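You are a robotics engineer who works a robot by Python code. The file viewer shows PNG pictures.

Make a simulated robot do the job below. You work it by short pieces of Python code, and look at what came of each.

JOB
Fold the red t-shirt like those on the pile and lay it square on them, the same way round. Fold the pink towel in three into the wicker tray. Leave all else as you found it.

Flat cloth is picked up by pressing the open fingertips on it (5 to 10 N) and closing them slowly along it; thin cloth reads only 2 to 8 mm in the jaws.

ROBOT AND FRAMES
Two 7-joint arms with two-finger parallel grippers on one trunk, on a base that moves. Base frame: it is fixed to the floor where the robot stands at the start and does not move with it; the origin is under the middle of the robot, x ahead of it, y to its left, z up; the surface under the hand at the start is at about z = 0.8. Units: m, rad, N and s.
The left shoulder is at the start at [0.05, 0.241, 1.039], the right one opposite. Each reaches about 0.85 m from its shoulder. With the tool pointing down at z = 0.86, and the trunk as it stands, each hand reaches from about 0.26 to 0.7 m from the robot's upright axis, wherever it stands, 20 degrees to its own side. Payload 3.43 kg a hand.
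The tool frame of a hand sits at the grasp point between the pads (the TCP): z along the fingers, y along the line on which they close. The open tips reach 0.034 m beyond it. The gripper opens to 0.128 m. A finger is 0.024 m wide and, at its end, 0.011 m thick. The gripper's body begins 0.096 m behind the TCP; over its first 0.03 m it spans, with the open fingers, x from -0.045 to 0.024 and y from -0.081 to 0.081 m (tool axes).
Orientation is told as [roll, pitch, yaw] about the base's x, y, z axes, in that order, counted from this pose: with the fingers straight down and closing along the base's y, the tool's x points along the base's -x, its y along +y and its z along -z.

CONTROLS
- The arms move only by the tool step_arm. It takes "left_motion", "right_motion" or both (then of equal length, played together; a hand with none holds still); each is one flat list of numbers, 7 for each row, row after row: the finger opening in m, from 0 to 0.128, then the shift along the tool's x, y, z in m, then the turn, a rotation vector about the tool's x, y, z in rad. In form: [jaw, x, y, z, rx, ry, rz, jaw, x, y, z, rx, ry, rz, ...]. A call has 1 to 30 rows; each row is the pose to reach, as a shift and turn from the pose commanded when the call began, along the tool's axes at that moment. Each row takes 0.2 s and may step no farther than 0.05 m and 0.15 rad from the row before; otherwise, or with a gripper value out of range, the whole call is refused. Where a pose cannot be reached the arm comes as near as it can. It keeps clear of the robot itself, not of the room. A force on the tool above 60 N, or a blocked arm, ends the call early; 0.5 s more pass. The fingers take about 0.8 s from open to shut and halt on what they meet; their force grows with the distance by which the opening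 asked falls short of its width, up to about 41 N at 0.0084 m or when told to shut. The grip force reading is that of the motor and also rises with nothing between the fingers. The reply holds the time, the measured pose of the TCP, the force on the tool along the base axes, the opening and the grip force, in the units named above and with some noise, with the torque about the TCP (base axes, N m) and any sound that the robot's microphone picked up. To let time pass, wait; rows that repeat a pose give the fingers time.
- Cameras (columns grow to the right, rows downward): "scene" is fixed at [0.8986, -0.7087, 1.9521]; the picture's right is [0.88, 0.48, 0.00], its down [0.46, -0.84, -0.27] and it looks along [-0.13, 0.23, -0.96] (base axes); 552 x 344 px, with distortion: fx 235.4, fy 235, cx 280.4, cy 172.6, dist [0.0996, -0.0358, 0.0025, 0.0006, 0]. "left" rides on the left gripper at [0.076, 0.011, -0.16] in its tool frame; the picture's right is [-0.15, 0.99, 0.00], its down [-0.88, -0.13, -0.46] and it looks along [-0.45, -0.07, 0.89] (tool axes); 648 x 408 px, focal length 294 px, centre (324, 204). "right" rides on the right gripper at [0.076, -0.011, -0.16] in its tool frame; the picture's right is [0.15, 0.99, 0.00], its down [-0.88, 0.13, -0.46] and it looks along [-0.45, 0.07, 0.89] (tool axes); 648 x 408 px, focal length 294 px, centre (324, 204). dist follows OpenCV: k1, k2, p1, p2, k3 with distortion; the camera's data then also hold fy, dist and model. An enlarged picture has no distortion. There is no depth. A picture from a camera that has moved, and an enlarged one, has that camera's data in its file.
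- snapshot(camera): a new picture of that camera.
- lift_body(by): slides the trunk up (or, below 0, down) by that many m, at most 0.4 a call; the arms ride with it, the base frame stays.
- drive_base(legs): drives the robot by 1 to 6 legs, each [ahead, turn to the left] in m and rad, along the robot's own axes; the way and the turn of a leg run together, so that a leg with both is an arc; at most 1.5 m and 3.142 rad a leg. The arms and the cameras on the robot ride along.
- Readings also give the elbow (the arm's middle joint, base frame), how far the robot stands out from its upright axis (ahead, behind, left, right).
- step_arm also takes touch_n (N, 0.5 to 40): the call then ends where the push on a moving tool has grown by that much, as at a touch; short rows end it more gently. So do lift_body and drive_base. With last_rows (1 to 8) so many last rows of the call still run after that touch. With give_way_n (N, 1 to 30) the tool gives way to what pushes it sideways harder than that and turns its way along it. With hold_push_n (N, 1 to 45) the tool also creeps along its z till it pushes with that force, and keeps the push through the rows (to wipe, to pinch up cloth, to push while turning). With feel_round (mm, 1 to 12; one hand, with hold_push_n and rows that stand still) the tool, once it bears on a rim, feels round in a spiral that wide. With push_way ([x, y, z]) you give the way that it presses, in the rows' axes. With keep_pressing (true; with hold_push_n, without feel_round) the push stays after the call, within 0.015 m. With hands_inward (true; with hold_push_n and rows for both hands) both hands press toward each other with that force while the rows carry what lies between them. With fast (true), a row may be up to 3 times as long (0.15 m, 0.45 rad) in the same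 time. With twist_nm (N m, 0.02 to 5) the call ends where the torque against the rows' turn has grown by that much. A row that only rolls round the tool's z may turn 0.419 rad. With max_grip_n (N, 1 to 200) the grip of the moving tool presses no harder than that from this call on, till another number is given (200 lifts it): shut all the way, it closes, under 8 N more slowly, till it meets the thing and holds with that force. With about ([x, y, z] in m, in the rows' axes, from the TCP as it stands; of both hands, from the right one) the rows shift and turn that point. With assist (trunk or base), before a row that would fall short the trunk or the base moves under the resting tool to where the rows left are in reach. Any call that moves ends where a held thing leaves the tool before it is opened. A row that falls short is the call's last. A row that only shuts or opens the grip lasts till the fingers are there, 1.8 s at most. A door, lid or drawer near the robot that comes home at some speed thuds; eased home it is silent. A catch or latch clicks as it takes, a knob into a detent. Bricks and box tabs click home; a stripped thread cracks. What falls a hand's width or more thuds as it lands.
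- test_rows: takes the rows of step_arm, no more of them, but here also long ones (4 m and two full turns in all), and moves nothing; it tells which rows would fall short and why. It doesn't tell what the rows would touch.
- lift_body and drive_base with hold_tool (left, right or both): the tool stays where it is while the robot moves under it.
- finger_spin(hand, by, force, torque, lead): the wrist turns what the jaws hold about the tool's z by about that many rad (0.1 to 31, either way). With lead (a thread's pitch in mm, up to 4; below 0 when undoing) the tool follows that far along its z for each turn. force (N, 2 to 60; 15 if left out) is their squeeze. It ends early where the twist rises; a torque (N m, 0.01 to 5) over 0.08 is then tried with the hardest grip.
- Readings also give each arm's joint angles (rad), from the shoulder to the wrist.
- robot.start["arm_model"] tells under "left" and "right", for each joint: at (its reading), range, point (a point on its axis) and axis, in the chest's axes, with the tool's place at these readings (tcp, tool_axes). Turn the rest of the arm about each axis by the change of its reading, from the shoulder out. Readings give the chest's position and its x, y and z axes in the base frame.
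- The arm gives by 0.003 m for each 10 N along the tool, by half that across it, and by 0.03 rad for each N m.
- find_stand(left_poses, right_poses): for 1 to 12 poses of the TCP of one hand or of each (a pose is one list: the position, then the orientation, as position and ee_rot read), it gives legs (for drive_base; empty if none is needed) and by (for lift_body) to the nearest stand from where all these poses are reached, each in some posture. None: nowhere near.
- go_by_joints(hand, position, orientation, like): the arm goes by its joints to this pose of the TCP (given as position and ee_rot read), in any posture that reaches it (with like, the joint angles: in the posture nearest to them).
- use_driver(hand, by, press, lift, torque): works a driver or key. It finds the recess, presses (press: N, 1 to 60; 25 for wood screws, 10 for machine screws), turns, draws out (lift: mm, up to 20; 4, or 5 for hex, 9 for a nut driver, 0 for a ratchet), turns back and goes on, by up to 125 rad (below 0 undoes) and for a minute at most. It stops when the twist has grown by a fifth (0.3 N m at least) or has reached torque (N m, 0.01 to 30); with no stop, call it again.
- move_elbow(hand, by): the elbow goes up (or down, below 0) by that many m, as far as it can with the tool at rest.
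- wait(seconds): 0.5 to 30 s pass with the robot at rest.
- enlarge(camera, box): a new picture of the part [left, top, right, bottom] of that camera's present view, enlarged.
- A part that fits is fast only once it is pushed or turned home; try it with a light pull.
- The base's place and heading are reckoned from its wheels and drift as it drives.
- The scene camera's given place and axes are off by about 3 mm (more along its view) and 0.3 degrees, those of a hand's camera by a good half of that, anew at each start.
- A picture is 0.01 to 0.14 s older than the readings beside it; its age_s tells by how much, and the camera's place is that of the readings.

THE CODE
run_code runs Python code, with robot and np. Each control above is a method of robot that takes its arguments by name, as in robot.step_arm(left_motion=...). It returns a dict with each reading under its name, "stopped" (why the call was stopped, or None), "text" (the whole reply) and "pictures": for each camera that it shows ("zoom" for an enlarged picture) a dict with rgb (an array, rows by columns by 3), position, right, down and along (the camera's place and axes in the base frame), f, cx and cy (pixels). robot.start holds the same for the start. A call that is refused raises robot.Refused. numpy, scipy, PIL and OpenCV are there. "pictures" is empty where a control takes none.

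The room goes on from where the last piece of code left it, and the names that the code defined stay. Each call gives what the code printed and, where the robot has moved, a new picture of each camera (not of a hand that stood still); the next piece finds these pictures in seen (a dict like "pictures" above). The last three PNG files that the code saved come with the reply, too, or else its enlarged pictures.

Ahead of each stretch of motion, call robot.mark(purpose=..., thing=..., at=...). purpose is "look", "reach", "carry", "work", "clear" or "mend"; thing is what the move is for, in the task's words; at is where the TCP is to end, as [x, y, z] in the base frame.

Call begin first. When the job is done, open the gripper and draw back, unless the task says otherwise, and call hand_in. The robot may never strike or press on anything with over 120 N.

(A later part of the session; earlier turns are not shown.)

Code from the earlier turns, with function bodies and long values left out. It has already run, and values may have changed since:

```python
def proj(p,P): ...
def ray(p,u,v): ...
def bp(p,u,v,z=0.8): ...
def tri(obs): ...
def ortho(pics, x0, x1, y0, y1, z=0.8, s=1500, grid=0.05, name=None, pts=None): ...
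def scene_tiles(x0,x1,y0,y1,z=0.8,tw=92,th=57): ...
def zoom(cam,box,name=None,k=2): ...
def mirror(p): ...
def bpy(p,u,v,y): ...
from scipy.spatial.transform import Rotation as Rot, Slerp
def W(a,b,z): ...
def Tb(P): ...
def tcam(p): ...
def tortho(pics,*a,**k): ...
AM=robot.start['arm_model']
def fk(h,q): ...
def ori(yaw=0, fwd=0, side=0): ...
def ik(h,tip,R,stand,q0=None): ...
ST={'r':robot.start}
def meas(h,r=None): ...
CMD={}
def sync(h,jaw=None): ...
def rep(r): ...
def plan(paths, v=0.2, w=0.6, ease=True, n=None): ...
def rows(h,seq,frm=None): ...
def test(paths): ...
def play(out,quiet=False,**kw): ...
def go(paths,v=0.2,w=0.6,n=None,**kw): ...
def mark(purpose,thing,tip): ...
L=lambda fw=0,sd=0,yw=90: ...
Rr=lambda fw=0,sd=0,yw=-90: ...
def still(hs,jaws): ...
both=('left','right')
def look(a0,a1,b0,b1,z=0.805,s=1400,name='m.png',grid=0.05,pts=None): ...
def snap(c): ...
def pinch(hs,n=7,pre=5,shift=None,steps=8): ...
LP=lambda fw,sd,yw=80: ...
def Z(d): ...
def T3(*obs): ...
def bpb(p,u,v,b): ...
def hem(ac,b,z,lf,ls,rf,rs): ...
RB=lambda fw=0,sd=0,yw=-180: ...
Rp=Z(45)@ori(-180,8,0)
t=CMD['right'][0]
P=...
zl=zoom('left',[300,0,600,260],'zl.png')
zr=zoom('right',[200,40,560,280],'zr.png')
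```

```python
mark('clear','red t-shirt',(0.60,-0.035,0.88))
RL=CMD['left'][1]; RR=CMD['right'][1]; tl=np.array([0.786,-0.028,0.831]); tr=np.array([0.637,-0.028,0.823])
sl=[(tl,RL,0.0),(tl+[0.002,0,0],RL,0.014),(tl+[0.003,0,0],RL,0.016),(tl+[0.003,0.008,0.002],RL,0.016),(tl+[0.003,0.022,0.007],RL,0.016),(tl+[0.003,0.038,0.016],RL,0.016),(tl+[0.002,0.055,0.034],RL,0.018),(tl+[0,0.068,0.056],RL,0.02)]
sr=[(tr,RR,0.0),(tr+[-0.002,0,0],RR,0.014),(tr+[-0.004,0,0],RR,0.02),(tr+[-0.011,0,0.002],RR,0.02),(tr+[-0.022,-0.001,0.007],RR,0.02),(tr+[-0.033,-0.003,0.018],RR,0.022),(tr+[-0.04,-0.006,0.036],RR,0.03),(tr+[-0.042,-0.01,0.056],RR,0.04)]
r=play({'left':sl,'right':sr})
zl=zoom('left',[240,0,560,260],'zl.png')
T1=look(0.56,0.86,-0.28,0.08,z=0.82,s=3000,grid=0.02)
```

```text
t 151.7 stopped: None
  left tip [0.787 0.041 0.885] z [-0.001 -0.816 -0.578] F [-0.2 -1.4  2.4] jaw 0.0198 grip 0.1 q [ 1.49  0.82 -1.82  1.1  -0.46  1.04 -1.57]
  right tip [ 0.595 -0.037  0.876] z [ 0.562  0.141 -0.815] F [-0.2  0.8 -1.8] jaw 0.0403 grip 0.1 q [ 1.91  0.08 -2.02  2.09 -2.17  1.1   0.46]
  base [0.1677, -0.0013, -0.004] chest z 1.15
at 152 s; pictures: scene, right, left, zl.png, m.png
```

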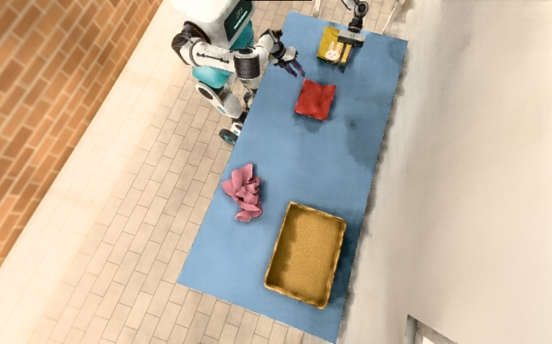

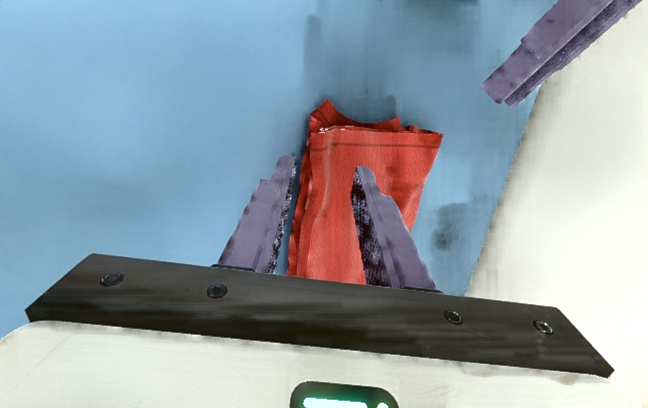

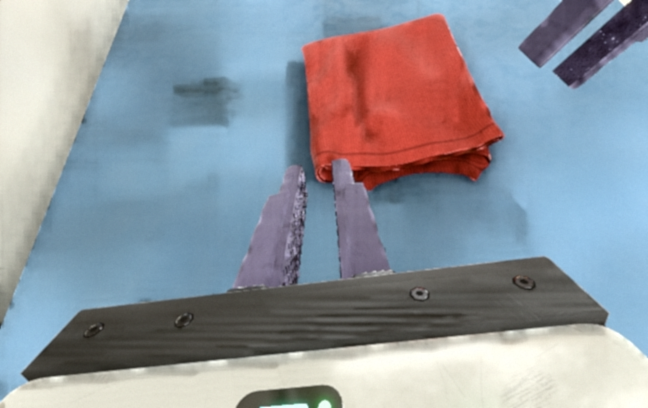

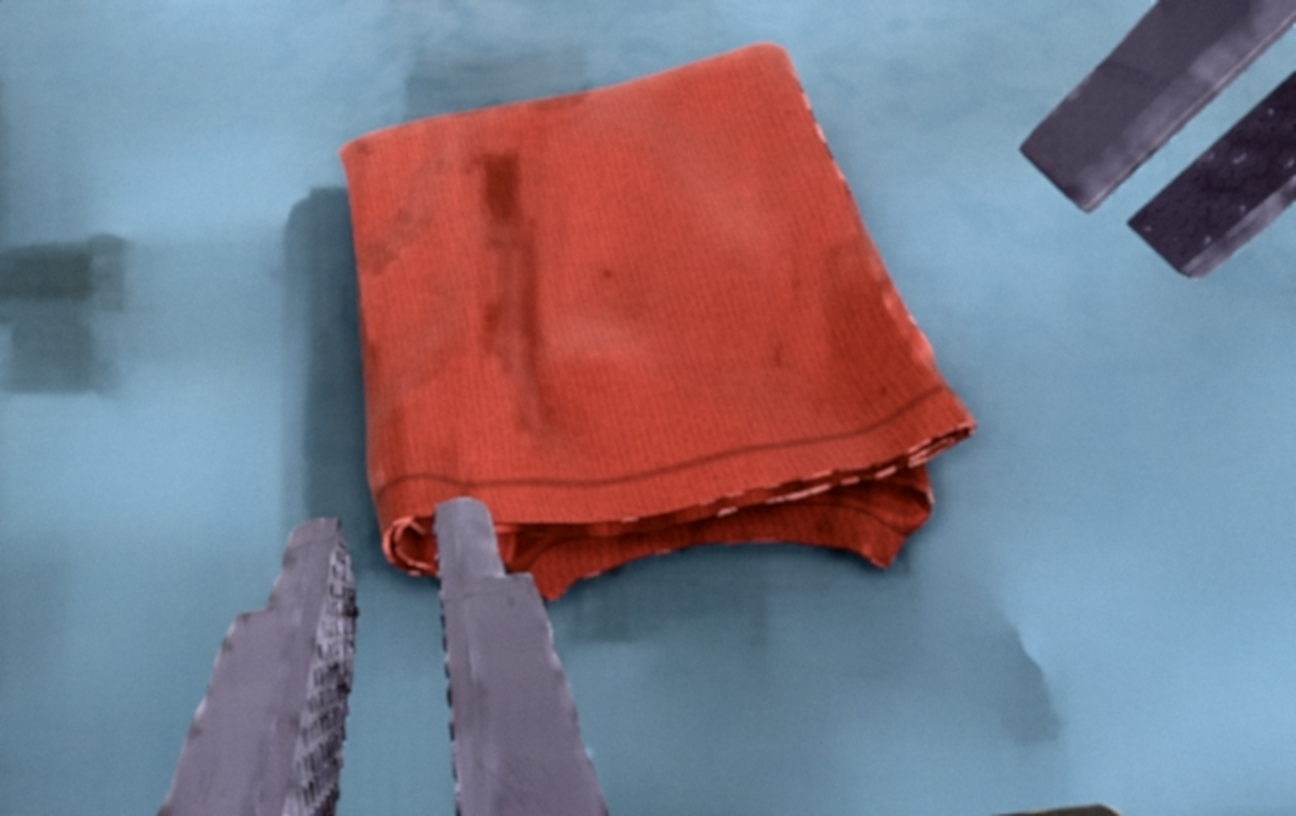

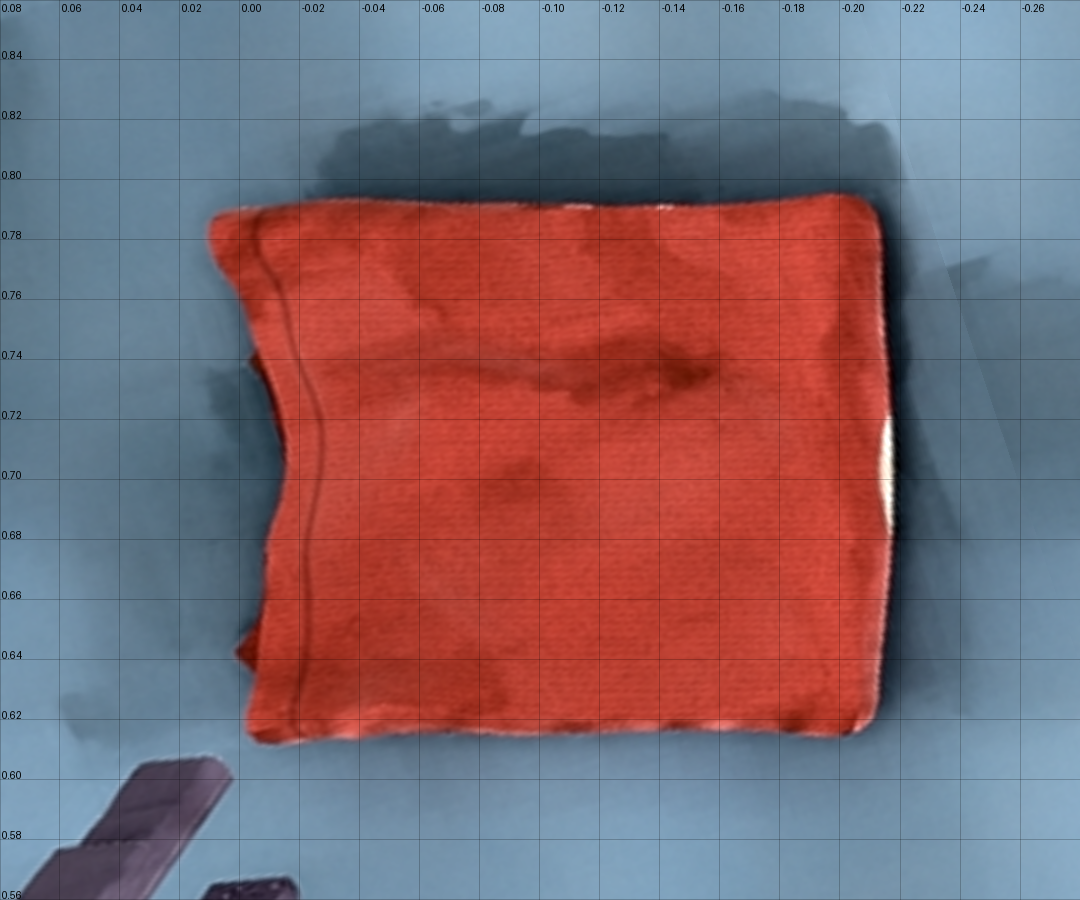

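```python
def oriF(yaw,fwd,side):
    # lean about the closing axis (b) first, then turn about a
    return Rot.from_euler('x',side,degrees=True).as_matrix()@ori(yaw,fwd,0)
FL,FR=8,33
PL=[((0.72,-0.05,0.90),ori(45,0,-20),0.1),((0.71,-0.105,0.81),ori(0,0,0),0.1),((0.69,-0.105,0.81),ori(90,0,0),0.1),((0.675,-0.105,0.81),ori(180,0,0),0.1),
    ((0.735,0.0,0.86),oriF(180,FL,0),0.05),((0.735,0.0,0.805),oriF(180,FL,0),0.05),((0.75,0.05,1.05),oriF(180,FL,20),0),((0.785,0.36,1.08),oriF(180,FL,48),0),((0.785,0.16,0.865),oriF(180,FL,50),0)]
PR=[((0.52,-0.2,0.92),ori(-45,20,0),0.05),((0.50,-0.25,0.92),oriF(0,FR,0),0.05),((0.50,-0.25,0.92),oriF(0,FR,0),0.05),((0.50,-0.25,0.92),oriF(0,FR,0),0.05),
    ((0.61,0.0,0.86),oriF(0,FR,0),0.05),((0.61,0.0,0.81),oriF(0,FR,0),0.05),((0.625,0.05,1.055),oriF(0,FR,20),0),((0.66,0.36,1.085),oriF(0,FR,48),0),((0.66,0.16,0.87),oriF(0,FR,50),0)]
test({'left':PL,'right':PR})
stand=(0.168,-0.03,-10.2,1.149)
for h,PP in(('left',PL),('right',PR)):
    q=np.array(ST['r'][h+'_joint angles'])
    for t,R,j in PP:
        q,e=ik(h,t,R,stand,q); print(h,t,round(e,4),q)
```

```text
right hand would fall short: row 2, 3, 4, 5, 8, 9 (row 2: joint 4 at its end (1 is at the shoulder); short by 0.031 m and 0.436 rad; another posture of the arm reaches the last pose; with assist the robot looks for a place from which the rows are in reach)
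left (0.72, -0.05, 0.9) 0.0 [ 1.88   0.492 -2.039  1.435 -1.033  1.017 -1.43 ]
left (0.71, -0.105, 0.81) 0.0 [ 1.707  0.033 -2.095  1.056 -1.175  1.201 -2.053]
left (0.69, -0.105, 0.81) 0.0001 [ 1.853 -0.033 -2.335  1.168 -0.923  1.038 -0.49 ]
left (0.675, -0.105, 0.81) 0.0001 [ 1.973 -0.135 -2.536  1.245 -0.659  0.902  1.006]
left (0.735, 0.0, 0.86) 0.0 [ 2.115  0.165 -2.536  1.461 -0.913  0.854  1.008]
left (0.735, 0.0, 0.805) 0.0 [ 1.987  0.159 -2.536  1.431 -1.022  0.786  1.073]
left (0.75, 0.05, 1.05) 0.0 [ 2.319  0.054 -2.454  1.145 -0.876  1.508  0.806]
left (0.785, 0.36, 1.08) 0.0 [ 2.326  0.534 -2.536  1.35  -1.586  1.667  0.575]
left (0.785, 0.16, 0.865) 0.0 [ 1.74   0.027 -2.445  0.986 -1.509  1.63   0.954]
right (0.52, -0.2, 0.92) 0.0001 [ 2.155  0.59  -2.038  2.375 -1.684  1.139 -0.762]
right (0.5, -0.25, 0.92) 0.0379 [ 2.196  0.756 -2.138  2.483 -1.85   1.147 -1.558]
right (0.5, -0.25, 0.92) 0.0379 [ 2.138  0.781 -2.08   2.483 -1.858  1.195 -1.574]
right (0.5, -0.25, 0.92) 0.0379 [ 2.082  0.801 -2.022  2.483 -1.867  1.239 -1.588]
right (0.61, 0.0, 0.86) 0.0 [ 1.785 -0.119 -1.931  1.828 -2.046  1.29  -1.226]
right (0.61, 0.0, 0.81) 0.0 [ 1.689 -0.154 -2.026  1.781 -2.152  1.247 -1.172]
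right (0.625, 0.05, 1.055) 0.0 [ 1.945  0.065 -1.516  1.803 -1.795  1.269 -1.37 ]
right (0.66, 0.36, 1.085) 0.0712 [ 1.786 -0.371 -1.571  1.275 -2.098  0.621 -1.094]
right (0.66, 0.16, 0.87) 0.0 [ 1.325 -0.011 -1.758  1.624 -2.701  0.711 -0.888]
at 152 s; pictures: scene
```

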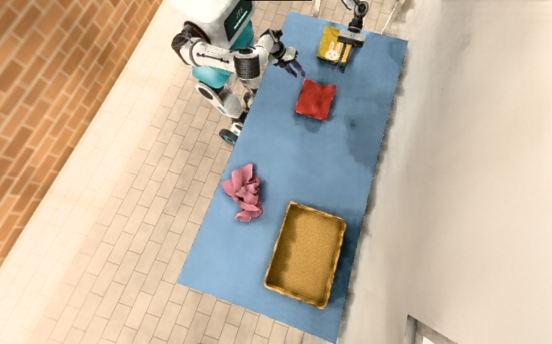

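```python
for hd in (12,18,24):
    stand=(0.168,-0.03,hd,1.149); print(hd)
    for h,PP in(('left',PL),('right',PR)):
        q=np.array(ST['r'][h+'_joint angles'])
        for k,(t,R,j) in enumerate(PP):
            q,e=ik(h,t,R,stand,q)
            if k>=7: print(' ',h,t,round(e,4),q)
mark('reach','red t-shirt',(0.711,-0.107,0.815))
P={'left':[((0.74,-0.05,0.885),ori(90,0,-22),0.08),((0.713,-0.104,0.858),L(),0.10),((0.711,-0.107,0.826),L(),0.10)],
   'right':[((0.555,-0.14,0.90),ori(-62,22,4),0.05),((0.53,-0.25,0.91),ori(-30,12,0),0.055),((0.53,-0.27,0.91),ori(-20,10,0),0.055)]}
test(P)
r=go(P,v=0.18,w=0.65,quiet=True)
mark('work','red t-shirt',(0.70,-0.107,0.81))
t=CMD['left'][0].copy()
seq=[(t,L(),0.10)]*6+[(t+[-0.002*k,0,0],L(0,0,90+7.5*k),0.10) for k in range(1,7)]
r=robot.step_arm(left_motion=rows('left',seq),hold_push_n=4); rep(r); sync('left',0.10)
T1=look(0.52,0.88,-0.29,0.08,z=0.82,s=2500,grid=0.02)
```

```text
12
  left (0.785, 0.36, 1.08) 0.0 [ 1.869 -0.015 -1.91   0.613 -1.967  1.751  0.211]
  left (0.785, 0.16, 0.865) 0.0295 [ 1.363 -0.371 -1.578  0.492 -2.515  1.729  0.543]
  right (0.66, 0.36, 1.085) 0.0 [ 1.723 -0.233 -1.45   1.253 -2.243  1.087 -1.013]
  right (0.66, 0.16, 0.87) 0.0052 [ 1.188  0.437 -1.597  1.967 -2.832  0.983 -0.827]
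18
  left (0.785, 0.36, 1.08) 0.0048 [ 1.79  -0.332 -1.915  0.138 -1.981  1.626 -0.01 ]
  left (0.785, 0.16, 0.865) 0.0511 [ 1.358 -0.371 -1.573  0.638 -2.536  1.693  0.554]
  right (0.66, 0.36, 1.085) 0.0 [ 1.689 -0.104 -1.422  1.374 -2.303  1.176 -0.964]
  right (0.66, 0.16, 0.87) 0.0095 [ 1.209  0.558 -1.61   2.054 -2.832  1.03  -0.763]
24
  left (0.785, 0.36, 1.08) 0.0213 [ 1.773 -0.371 -1.623  0.235 -2.261  1.598  0.014]
  left (0.785, 0.16, 0.865) 0.0736 [ 1.35  -0.371 -1.571  0.768 -2.558  1.639  0.555]
  right (0.66, 0.36, 1.085) 0.0 [ 1.646  0.023 -1.379  1.492 -2.359  1.272 -0.932]
  right (0.66, 0.16, 0.87) 0.0137 [ 1.22   0.683 -1.616  2.141 -2.832  1.078 -0.709]
every row is in reach
t 157.9 stopped: None
  left tip [ 0.7   -0.106  0.816] z [-0.     0.003 -1.   ] F [-0.7 -0.8  0.7] jaw 0.0999 grip 0.0 q [ 1.83 -0.03 -2.3   1.12 -0.95  1.09  0.28]
  right tip [ 0.53  -0.269  0.907] z [ 0.165  0.002 -0.986] F [-0.4  2.2  0.3] jaw 0.0551 grip 0.1 q [ 2.2   0.75 -2.19  2.2  -1.44  1.12 -1.65]
  base [0.1677, -0.0013, -0.004] chest z 1.1485
at 159 s; pictures: scene, right, left, m.png
```

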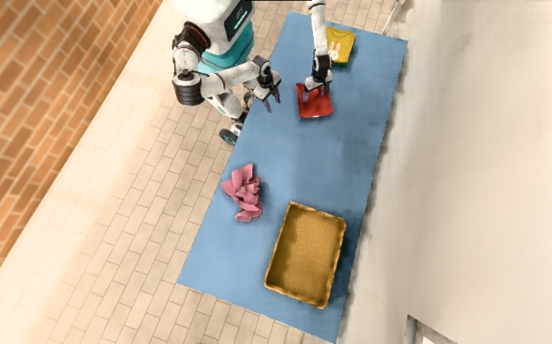

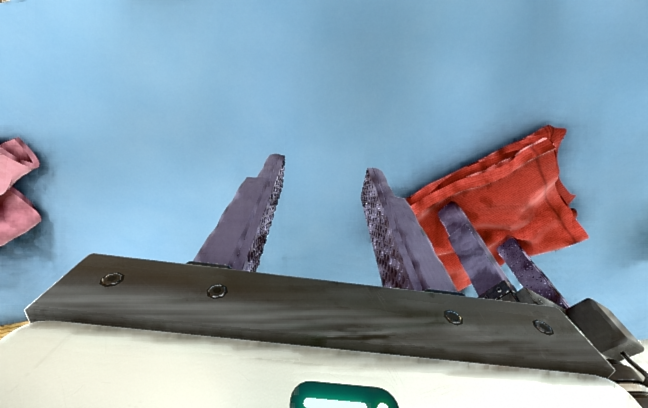

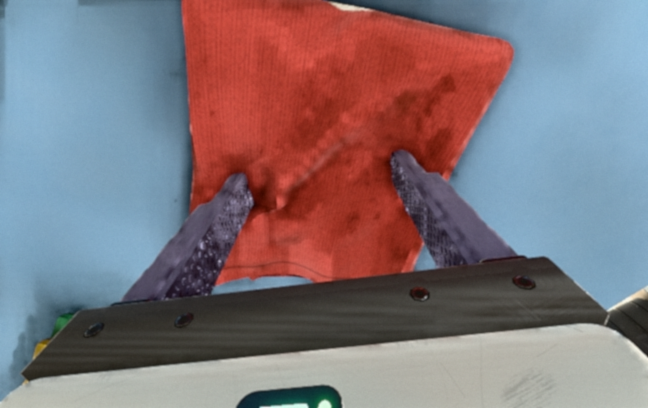

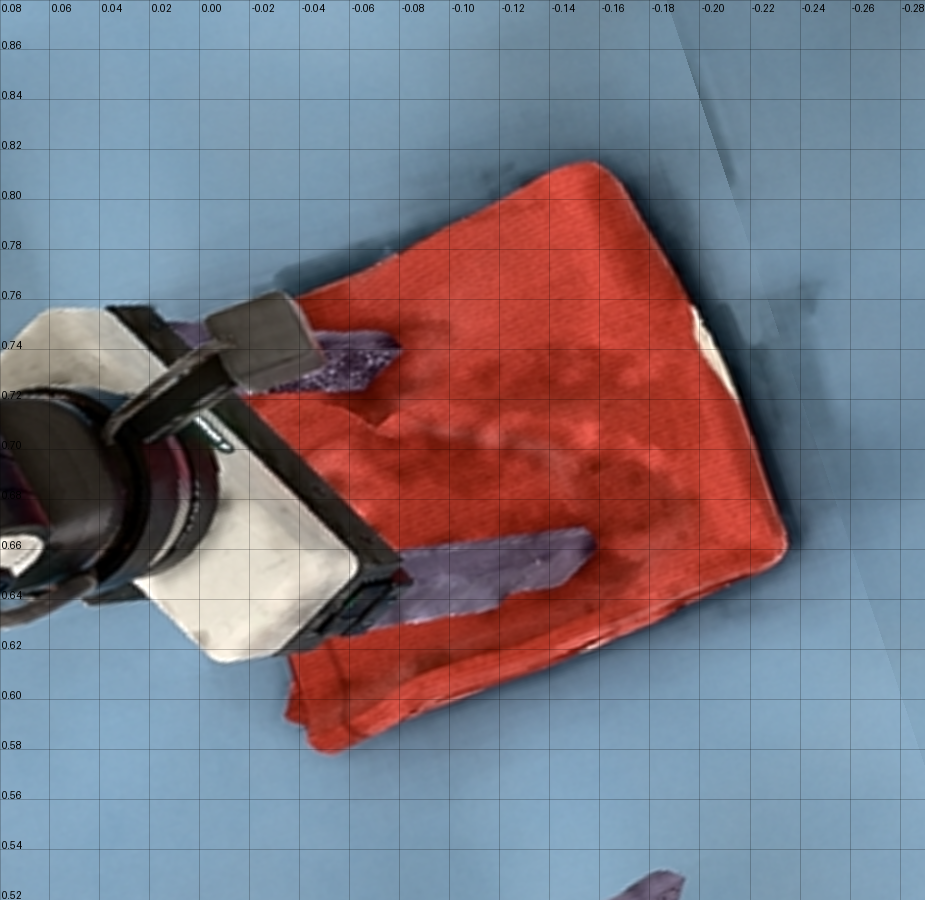

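```python
print([l for l in r['text'].split('\n') if 'allow' in l])
t=CMD['left'][0].copy()
N=19
test({'left':[(t+[-0.02*k/4,0,0],L(0,0,135+156*k/4),0.10) for k in range(1,5)]})
seq=[(t,L(),0.10)]*0+[(t,CMD['left'][1],0.10)]*5+[(t+[-0.02*k/N,0,0],L(0,0,135+150*k/N),0.10) for k in range(1,N+1)]
mark('work','red t-shirt',(0.68,-0.107,0.81))
r=robot.step_arm(left_motion=rows('left',seq),hold_push_n=7); rep(r); sync('left',0.10)
print([l for l in r['text'].split('\n') if 'allow' in l or 'ee_rot' in l])
T1=look(0.52,0.88,-0.29,0.08,z=0.82,s=2500,grid=0.02)
```

```text
["left joints allow a turn about the tool's z of: [3.316, -2.793]"]
every row is in reach
t 168.5 stopped: None
  left tip [ 0.681 -0.107  0.81 ] z [ 0.006 -0.003 -1.   ] F [ 0.3 -0.2  6.7] jaw 0.0996 grip 0.1 q [ 1.98 -0.16 -2.58  1.22 -0.6   0.89  2.79]
  right tip [ 0.53  -0.269  0.907] z [ 0.165  0.002 -0.986] F [-0.2  2.3  0.2] jaw 0.0551 grip 0.1 q [ 2.2   0.75 -2.19  2.2  -1.44  1.12 -1.65]
  base [0.1677, -0.0013, -0.004] chest z 1.1485
['left_ee_rot: [0.005, -0.004, -1.14]', 'right_ee_rot: [0.059, -0.155, -0.178]', "left joints allow a turn about the tool's z of: [5.934, -0.175]"]
at 170 s; pictures: scene, left, m.png
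```

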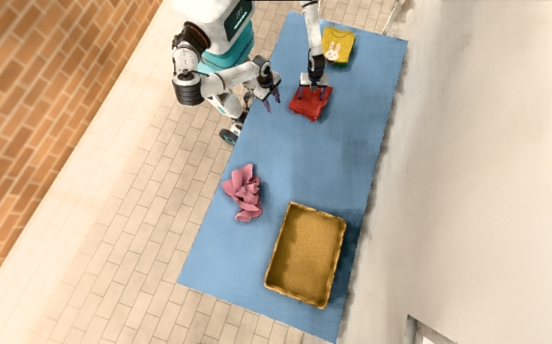

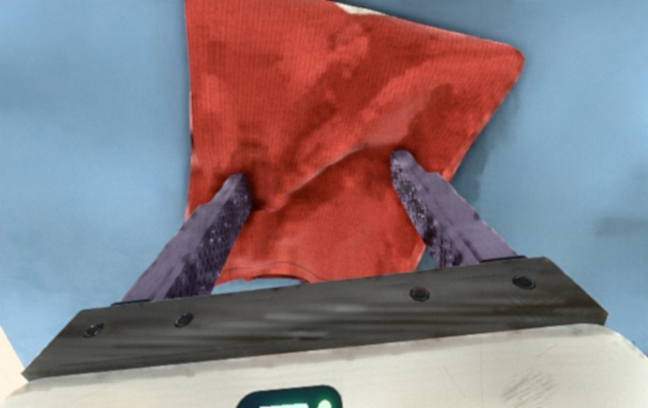

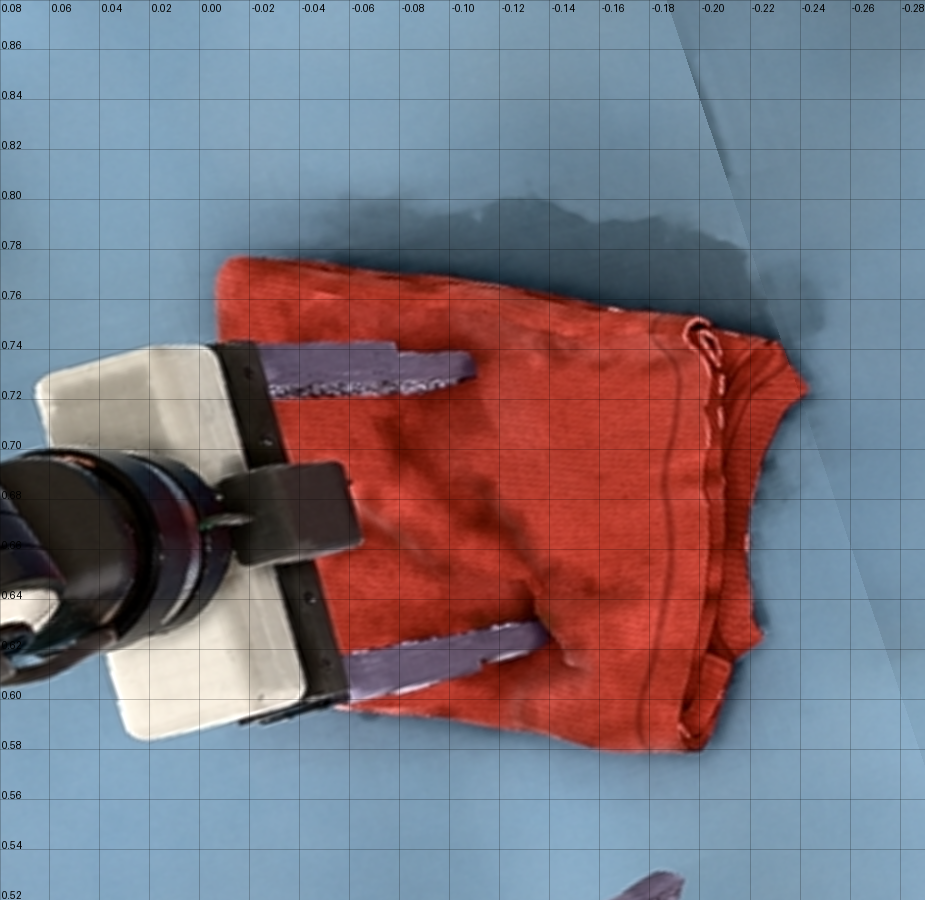

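```python
def margin(h,q):
    lo,hi=np.array(AM[h]['range']).T; return min(np.minimum(q-lo,hi-q)[[0,1,3,4,5,6]].min(), q[3]-0.35)
for hd in (0,5,10,15):
  for FL,FR,s1,s2 in ((12,33,35,35),(18,36,35,35),(18,36,25,30),(22,40,30,40)):
    stand=(0.168,-0.03,hd,1.149); res=[]
    for h,yw,F,a in(('left',180,FL,0.783),('right',0,FR,0.657)):
        q=np.array([1.98,0.1,-2.1,1.3,-1.2,1.0,1.0]) if h=='left' else np.array([1.7,-0.1,-1.9,1.8,-2.0,1.2,-1.2])
        for t,s in(((a,0.37,1.06),s1),((a,0.165,0.865),s2)):
            q,e=ik(h,t,oriF(yw,F,s),stand,q); res.append((round(e,3),round(margin(h,q),2)))
    print(hd,(FL,FR,s1,s2),[(float(a),float(b)) for a,b in res])
tortho(seen['left'],0.55,0.85,-0.2,0.08,z=0.818,s=2800,grid=0.02,name='l.png');
```

```text
0 (12, 33, 35, 35) [(0.0, 0.58), (0.0, 0.35), (0.058, 0.03), (0.0, 0.39)]
0 (18, 36, 35, 35) [(0.0, 0.61), (0.0, 0.38), (0.061, 0.03), (0.0, 0.32)]
0 (18, 36, 25, 30) [(0.0, 0.63), (0.0, 0.46), (0.082, 0.03), (0.0, 0.33)]
0 (22, 40, 30, 40) [(0.0, 0.57), (0.0, 0.34), (0.074, 0.03), (0.0, 0.11)]
5 (12, 33, 35, 35) [(0.0, 0.57), (0.0, 0.22), (0.037, 0.03), (0.0, 0.35)]
5 (18, 36, 35, 35) [(0.0, 0.69), (0.0, 0.27), (0.039, 0.03), (0.0, 0.29)]
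5 (18, 36, 25, 30) [(0.0, 0.69), (0.0, 0.34), (0.061, 0.03), (0.0, 0.39)]
5 (22, 40, 30, 40) [(0.0, 0.66), (0.0, 0.23), (0.054, 0.03), (0.0, 0.09)]
10 (12, 33, 35, 35) [(0.0, 0.55), (0.0, 0.08), (0.016, 0.03), (0.0, 0.32)]
10 (18, 36, 35, 35) [(0.0, 0.63), (0.0, 0.15), (0.019, 0.03), (0.0, 0.26)]
10 (18, 36, 25, 30) [(0.0, 0.69), (0.0, 0.22), (0.041, 0.03), (0.0, 0.36)]
10 (22, 40, 30, 40) [(0.0, 0.72), (0.0, 0.12), (0.033, 0.03), (0.0, 0.07)]
15 (12, 33, 35, 35) [(0.0, 0.35), (0.005, 0.03), (0.0, 0.06), (0.0, 0.3)]
15 (18, 36, 35, 35) [(0.0, 0.5), (0.0, 0.03), (0.0, 0.04), (0.0, 0.25)]
15 (18, 36, 25, 30) [(0.0, 0.55), (0.0, 0.09), (0.021, 0.03), (0.0, 0.33)]
15 (22, 40, 30, 40) [(0.0, 0.6), (0.0, 0.03), (0.013, 0.03), (0.0, 0.04)]
at 170 s; pictures: l.png
```

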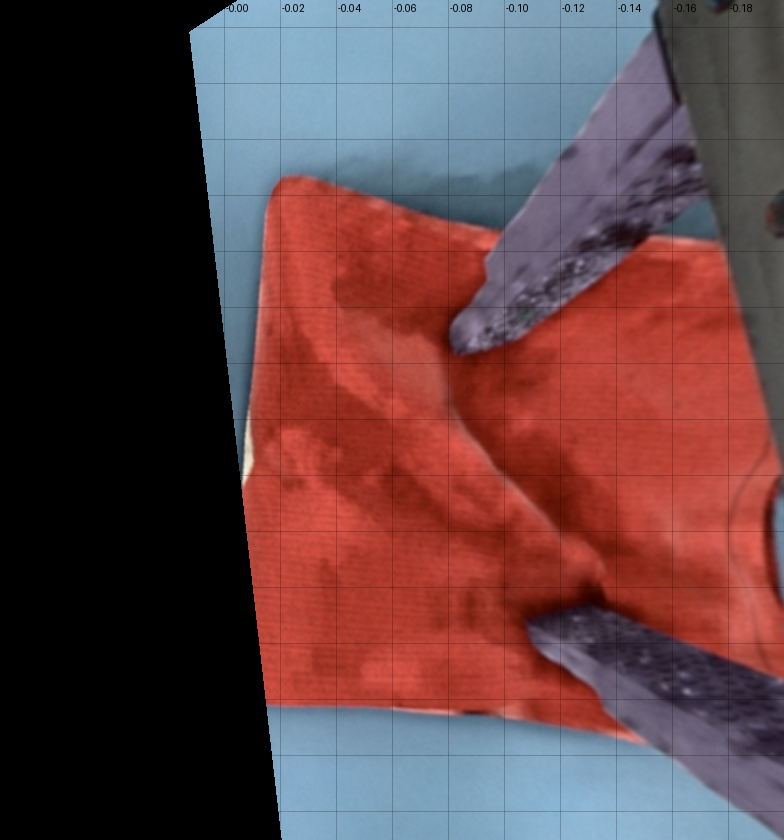

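```python
for hd in (5,8,11):
  for FL,FR,s1,s2 in ((14,32,48,35),(14,32,55,40),(14,28,48,35),(18,34,45,30)):
    stand=(0.168,-0.03,hd,1.149); res=[]
    for h,yw,F,a in(('left',180,FL,0.783),('right',0,FR,0.657)):
        q=np.array([1.98,0.1,-2.1,1.3,-1.2,1.0,1.0]) if h=='left' else np.array([1.7,-0.1,-1.9,1.8,-2.0,1.2,-1.2])
        for t,s in(((a,0.37,1.06),s1),((a,0.165,0.865),s2)):
            q,e=ik(h,t,oriF(yw,F,s),stand,q); res.append((round(e,3),round(margin(h,q),2)))
    print(hd,(FL,FR,s1,s2),[(float(a),float(b)) for a,b in res])
```

```text
5 (14, 32, 48, 35) [(0.0, 0.58), (0.0, 0.24), (0.008, 0.03), (0.0, 0.39)]
5 (14, 32, 55, 40) [(0.0, 0.53), (0.0, 0.19), (0.0, 0.06), (0.0, 0.27)]
5 (14, 28, 48, 35) [(0.0, 0.58), (0.0, 0.24), (0.004, 0.03), (0.0, 0.49)]
5 (18, 34, 45, 30) [(0.0, 0.64), (0.0, 0.32), (0.016, 0.03), (0.0, 0.43)]
8 (14, 32, 48, 35) [(0.0, 0.5), (0.0, 0.16), (0.0, 0.06), (0.0, 0.37)]
8 (14, 32, 55, 40) [(0.0, 0.45), (0.0, 0.1), (0.0, 0.12), (0.0, 0.25)]
8 (14, 28, 48, 35) [(0.0, 0.5), (0.0, 0.16), (0.0, 0.08), (0.0, 0.47)]
8 (18, 34, 45, 30) [(0.0, 0.57), (0.0, 0.25), (0.004, 0.03), (0.0, 0.44)]
11 (14, 32, 48, 35) [(0.0, 0.43), (0.0, 0.08), (0.0, 0.12), (0.0, 0.36)]
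11 (14, 32, 55, 40) [(0.0, 0.37), (0.0, 0.03), (0.0, 0.19), (0.0, 0.23)]
11 (14, 28, 48, 35) [(0.0, 0.43), (0.0, 0.08), (0.0, 0.15), (0.0, 0.45)]
11 (18, 34, 45, 30) [(0.0, 0.5), (0.0, 0.18), (0.0, 0.08), (0.0, 0.44)]
at 170 s; pictures: none, as the robot has not moved
```

```python
mark('reach','red t-shirt',(0.745,-0.02,0.81))
r=go({'left':[((0.683,-0.109,0.845),L(0,0,283),0.095),((0.72,-0.16,0.885),L(6,0,235),0.07),((0.745,-0.20,0.895),Z(-27)@ori(180,14,0),0.055)]},v=0.16,w=0.7,quiet=True)
r=robot.drive_base(legs=[[0.0,np.radians(20)]]); rep(r); print(r['chest position'],r['chest axes'])
for h in both: sync(h)
pl=snap('left'); pr=snap('right')
tortho(pl,0.52,0.86,-0.28,0.40,z=0.82,s=1900,grid=0.02,name='l.png'); tortho(pr,0.52,0.86,-0.28,0.40,z=0.82,s=1900,grid=0.02,name='r.png')
T1=look(0.52,0.86,-0.28,0.40,z=0.82,s=1900,grid=0.02)
```

```text
t 175.7 stopped: None
  left tip [0.768 0.006 0.891] z [ 0.235 -0.029 -0.972] F [-0.3 -1.3 -0.9] jaw 0.0562 grip 0.2 q [ 1.8  -0.13 -2.02  0.92 -1.25  1.17  0.71]
  right tip [ 0.589 -0.132  0.907] z [ 0.155  0.057 -0.986] F [-0.6  1.  -0.9] jaw 0.0551 grip 0.1 q [ 2.2   0.75 -2.18  2.2  -1.44  1.12 -1.65]
  base [0.1681, 0.0019, 0.343] chest z 1.1484
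[0.1707, -0.0004, 1.1484] [[0.9408, 0.3389, 0.0001], [-0.3389, 0.9408, 0.0004], [0.0, -0.0005, 1.0]]
at 176 s; pictures: scene, right, left, l.png, r.png, m.png
```

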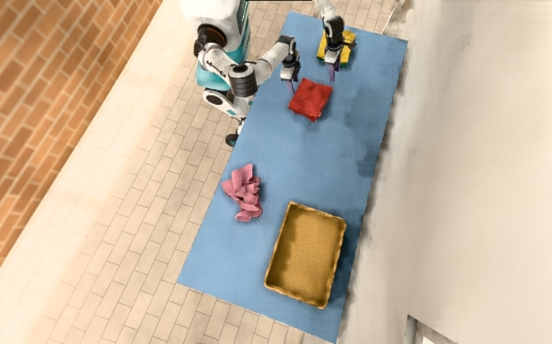

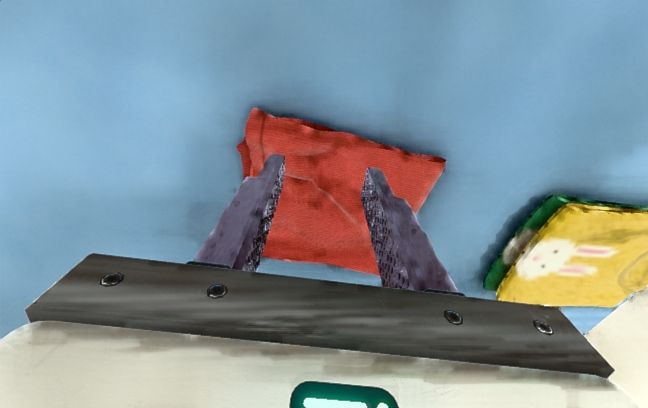

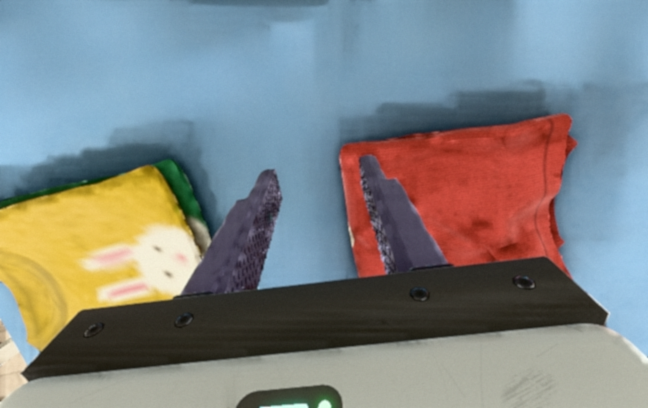

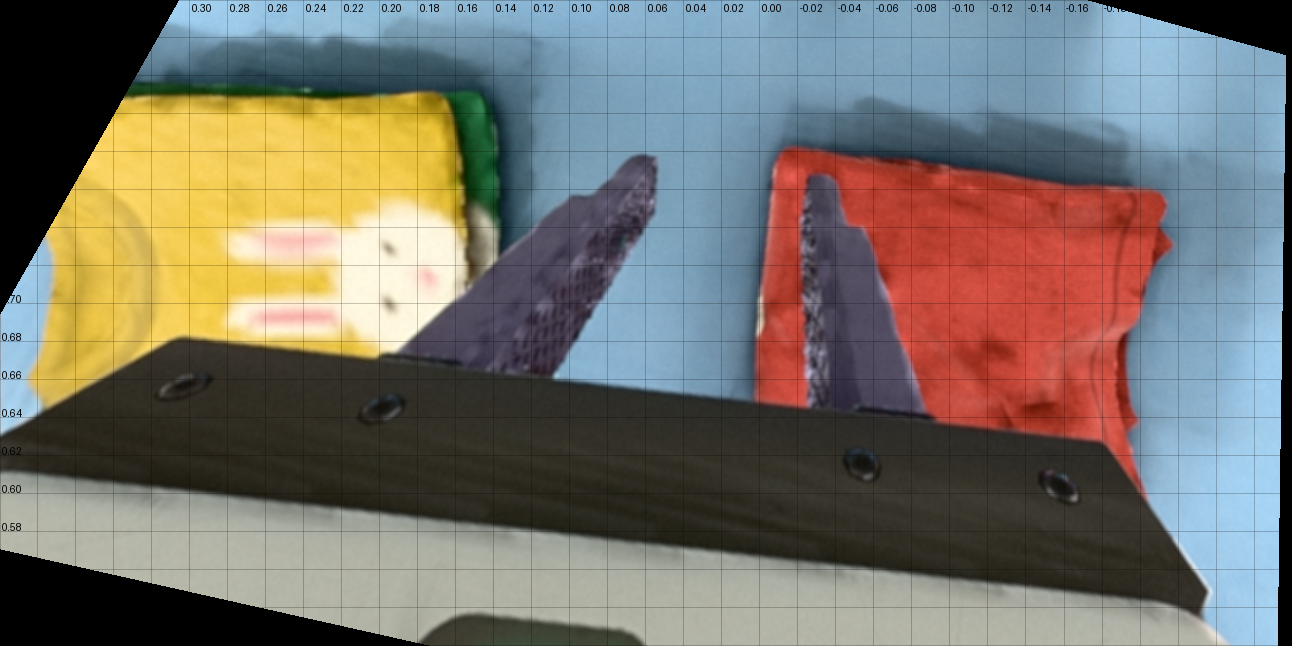

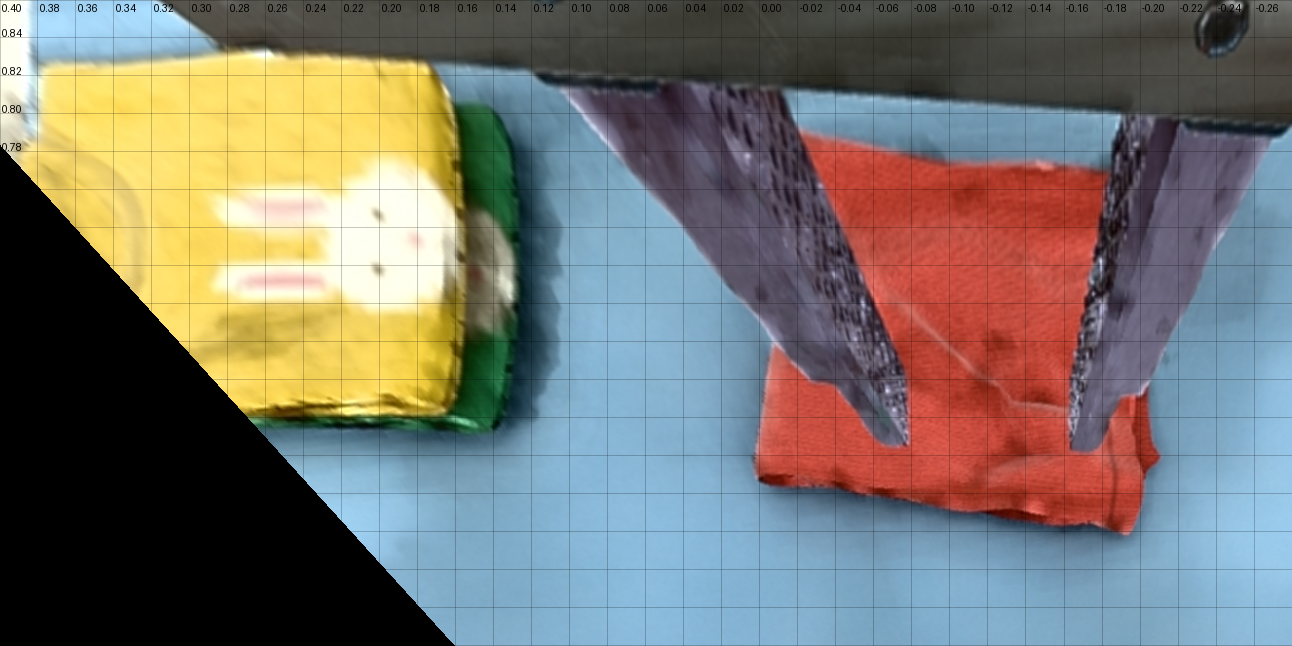

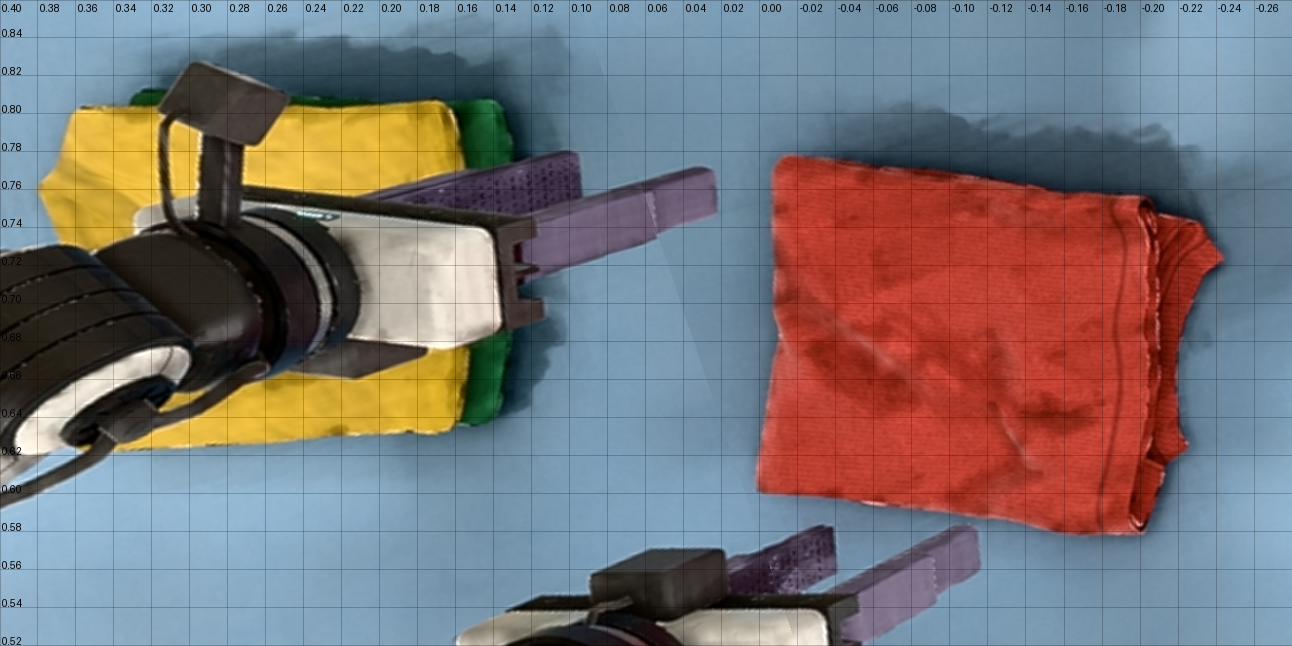

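```python
FL,FR=15,33
def pk(s,rot=0): return Z(rot)@oriF(180,FL,s), Z(rot)@oriF(0,FR,s)
Ra,Rb=pk(-8,-5)
HL=[((0.757,-0.018,0.845),Ra,0.04)]; HR=[((0.633,-0.011,0.85),Rb,0.04)]
PL=HL+[((0.758,-0.03,0.812),Ra,0.0),((0.76,-0.06,0.95),pk(5,-3)[0],0),((0.77,0.05,1.07),pk(20)[0],0),((0.783,0.37,1.06),pk(48)[0],0),((0.783,0.27,0.965),pk(42)[0],0),((0.783,0.165,0.868),pk(35)[0],0)]
PR=HR+[((0.635,-0.022,0.816),Rb,0.0),((0.637,-0.055,0.955),pk(5,-3)[1],0),((0.647,0.05,1.075),pk(20)[1],0),((0.66,0.37,1.065),pk(48)[1],0),((0.66,0.27,0.97),pk(42)[1],0),((0.66,0.165,0.872),pk(35)[1],0)]
test({'left':PL,'right':PR})
mark('reach','red t-shirt',(0.758,-0.018,0.81))
r=go({'left':[((0.76,-0.012,0.875),Ra,0.044)]+HL,'right':[((0.622,-0.03,0.885),Rb,0.044)]+HR},v=0.13)
tortho(snap('left'),0.56,0.84,-0.14,0.08,z=0.818,s=2800,grid=0.02,name='l.png'); tortho(snap('right'),0.56,0.84,-0.14,0.08,z=0.818,s=2800,grid=0.02,name='r.png');
```

```text
left hand would fall short: row 3, 4, 6 (row 3: the arm would meet the robot's body; short by 0.024 m and 0.035 rad; another posture of the arm reaches the last pose; with assist the robot looks for a place from which the rows are in reach)
right hand would fall short: row 4, 5, 6 (row 4: the arm would meet the other arm; short by 0.092 m and 0.175 rad; another posture of the arm reaches the last pose; with assist the robot looks for a place from which the rows are in reach)
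t 177.8 stopped: None
  left tip [ 0.757 -0.017  0.845] z [ 0.245 -0.155 -0.957] F [-0.9 -1.6  1. ] jaw 0.0403 grip 0.1 q [ 1.72 -0.07 -2.02  1.03 -1.28  0.98  0.82]
  right tip [ 0.633 -0.01   0.85 ] z [ 0.53  -0.171 -0.831] F [-1.   0.6  1.5] jaw 0.0403 grip 0.1 q [ 2.01 -0.03 -2.22  1.92 -1.79  1.24 -0.97]
  base [0.1681, 0.002, 0.343] chest z 1.1486
at 178 s; pictures: scene, right, left, l.png, r.png
```

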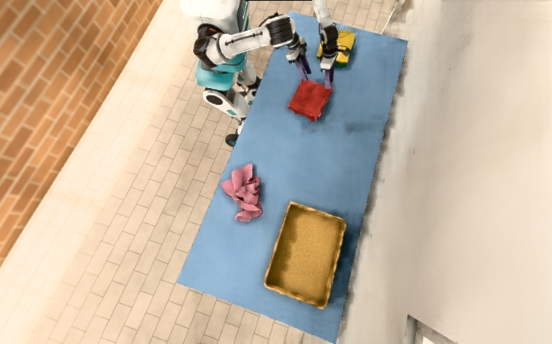

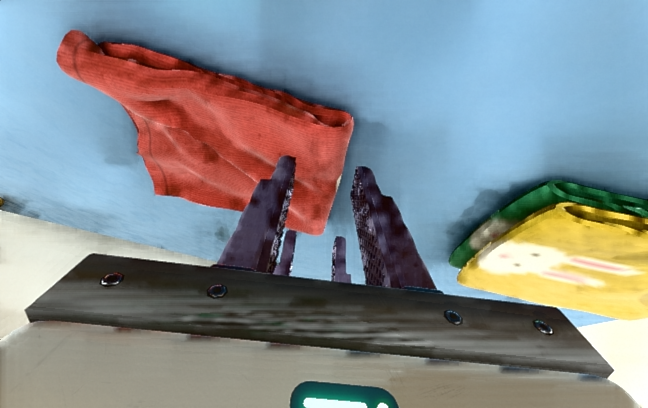

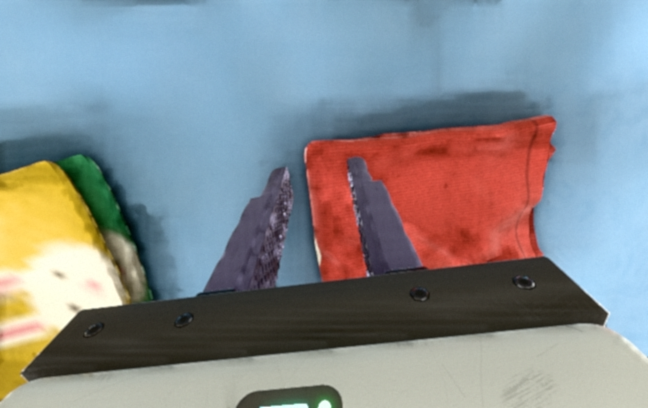

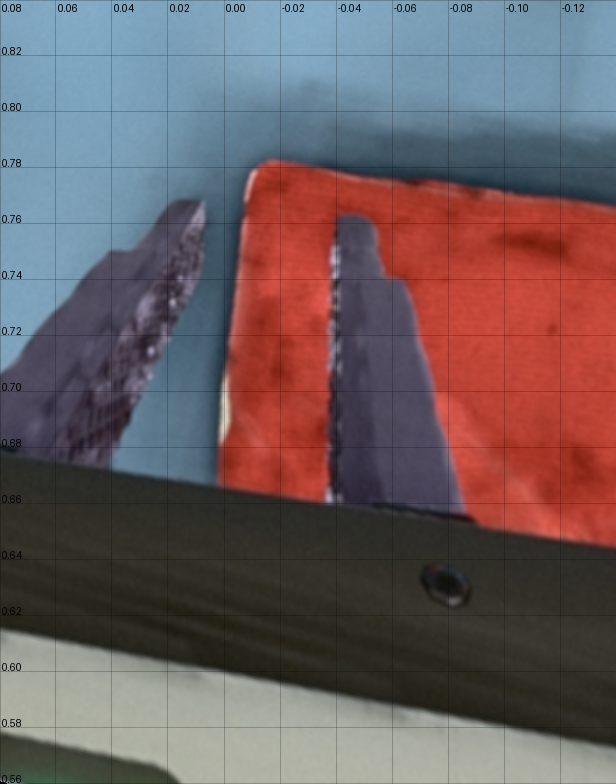

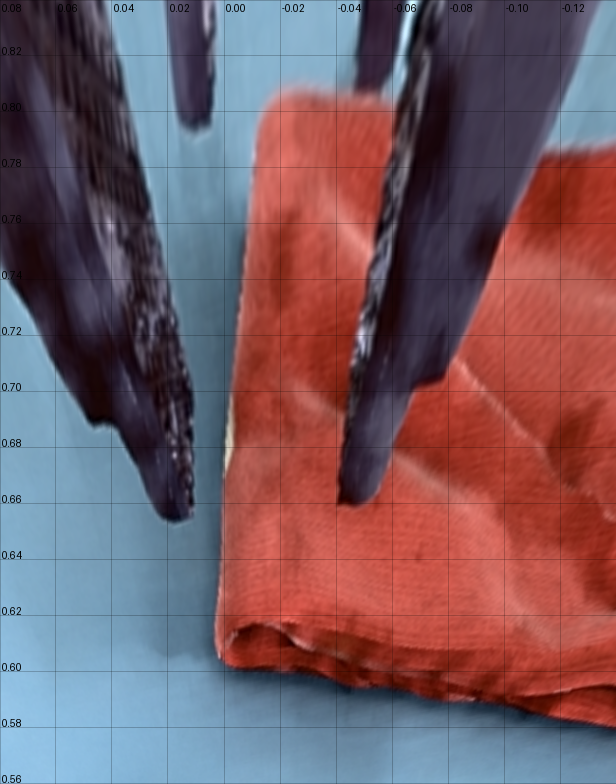

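```python
def carry(K,fl=15,fr=33):
    # K: list of (a_far,b,z,side,rot)
    PL=[];PR=[]
    for a,b,z,s,rot in K:
        d=Z(rot)@np.array([-0.123,0,0.004]); t=np.array([a,b,z])
        PL.append((t,Z(rot)@oriF(180,fl,s),0)); PR.append((t+d,Z(rot)@oriF(0,fr,s),0))
    return {'left':PL,'right':PR}
for s1,s2,s3 in ((48,42,35),(45,36,28),(42,32,22)):
  for fl,fr in ((15,33),(12,38),(15,42)):
    K=[(0.758,-0.03,0.812,-8,-4),(0.76,-0.025,0.93,-10,-3),(0.765,0.03,1.05,-8,0),(0.775,0.2,1.075,15,0),(0.783,0.37,1.06,s1,0),(0.783,0.27,0.965,s2,0),(0.783,0.165,0.868,s3,0)]
    print((s1,s2,s3,fl,fr),end=' '); test(carry(K,fl,fr))
```

```text
(48, 42, 35, 15, 33) right hand would fall short: row 5 (row 5: the arm would meet the robot's body; short by 0.009 m and 0.035 rad; another posture of the arm reaches the last pose; with assist the robot looks for a place from which the rows are in reach)
(48, 42, 35, 12, 38) right hand would fall short: row 5 (row 5: the arm would meet the robot's body; short by 0.03 m and 0.105 rad; another posture of the arm reaches the last pose; with assist the robot looks for a place from which the rows are in reach)
(48, 42, 35, 15, 42) right hand would fall short: row 5 (row 5: the arm would meet the robot's body; short by 0.05 m and 0.175 rad; another posture of the arm reaches the last pose; with assist the robot looks for a place from which the rows are in reach)
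(45, 36, 28, 15, 33) right hand would fall short: row 5 (row 5: the arm would meet the robot's body; short by 0.03 m and 0.105 rad; another posture of the arm reaches the last pose; with assist the robot looks for a place from which the rows are in reach)
(45, 36, 28, 12, 38) right hand would fall short: row 5 (row 5: the arm would meet the robot's body; short by 0.049 m and 0.175 rad; another posture of the arm reaches the last pose; with assist the robot looks for a place from which the rows are in reach)
(45, 36, 28, 15, 42) right hand would fall short: row 5, 6 (row 5: the arm would meet the robot's body; short by 0.068 m and 0.227 rad; another posture of the arm reaches the last pose; with assist the robot looks for a place from which the rows are in reach)
(42, 32, 22, 15, 33) right hand would fall short: row 5 (row 5: the arm would meet the robot's body; short by 0.049 m and 0.14 rad; another posture of the arm reaches the last pose; with assist the robot looks for a place from which the rows are in reach)
(42, 32, 22, 12, 38) right hand would fall short: row 5, 6 (row 5: the arm would meet the robot's body; short by 0.06 m and 0.175 rad; another posture of the arm reaches the last pose; with assist the robot looks for a place from which the rows are in reach)
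(42, 32, 22, 15, 42) right hand would fall short: row 5, 6 (row 5: the arm would meet the robot's body; short by 0.079 m and 0.244 rad; another posture of the arm reaches the last pose; with assist the robot looks for a place from which the rows are in reach)
at 178 s; pictures: scene
```

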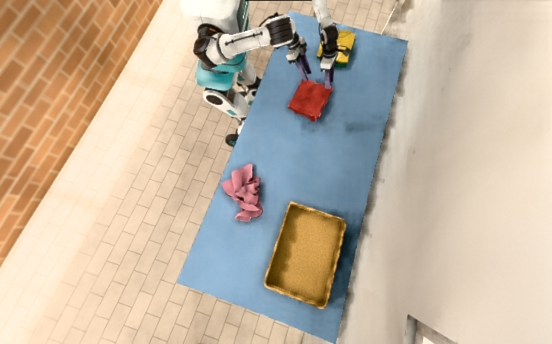

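```python
for s1,s2,s3 in ((54,44,35),(52,44,38)):
  for fl,fr in ((15,33),(13,28),(12,24)):
    K=[(0.758,-0.03,0.812,-8,-4),(0.76,-0.025,0.93,-10,-3),(0.765,0.03,1.05,-8,0),(0.775,0.2,1.075,20,0),(0.783,0.37,1.06,s1,0),(0.783,0.32,1.01,(s1+s2)/2,0),(0.783,0.27,0.965,s2,0),(0.783,0.165,0.868,s3,0)]
    print((s1,s2,s3,fl,fr),end=' '); test(carry(K,fl,fr))
```

```text
(54, 44, 35, 15, 33) every row is in reach
(54, 44, 35, 13, 28) every row is in reach
(54, 44, 35, 12, 24) left hand would fall short: row 5 (row 5: the arm would meet the other arm; short by 0.09 m and 0.332 rad; another posture of the arm reaches the last pose; with assist the robot looks for a place from which the rows are in reach)
right hand would fall short: row 5 (row 5: the arm would meet the other arm; short by 0.09 m and 0.332 rad; another posture of the arm reaches the last pose; with assist the robot looks for a place from which the rows are in reach)
(52, 44, 38, 15, 33) every row is in reach
(52, 44, 38, 13, 28) every row is in reach
(52, 44, 38, 12, 24) left hand would fall short: row 5 (row 5: the arm would meet the other arm; short by 0.07 m and 0.244 rad; another posture of the arm reaches the last pose; with assist the robot looks for a place from which the rows are in reach)
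right hand would fall short: row 5 (row 5: the arm would meet the other arm; short by 0.115 m and 0.401 rad; another posture of the arm reaches the last pose; with assist the robot looks for a place from which the rows are in reach)
at 178 s; pictures: scene
```

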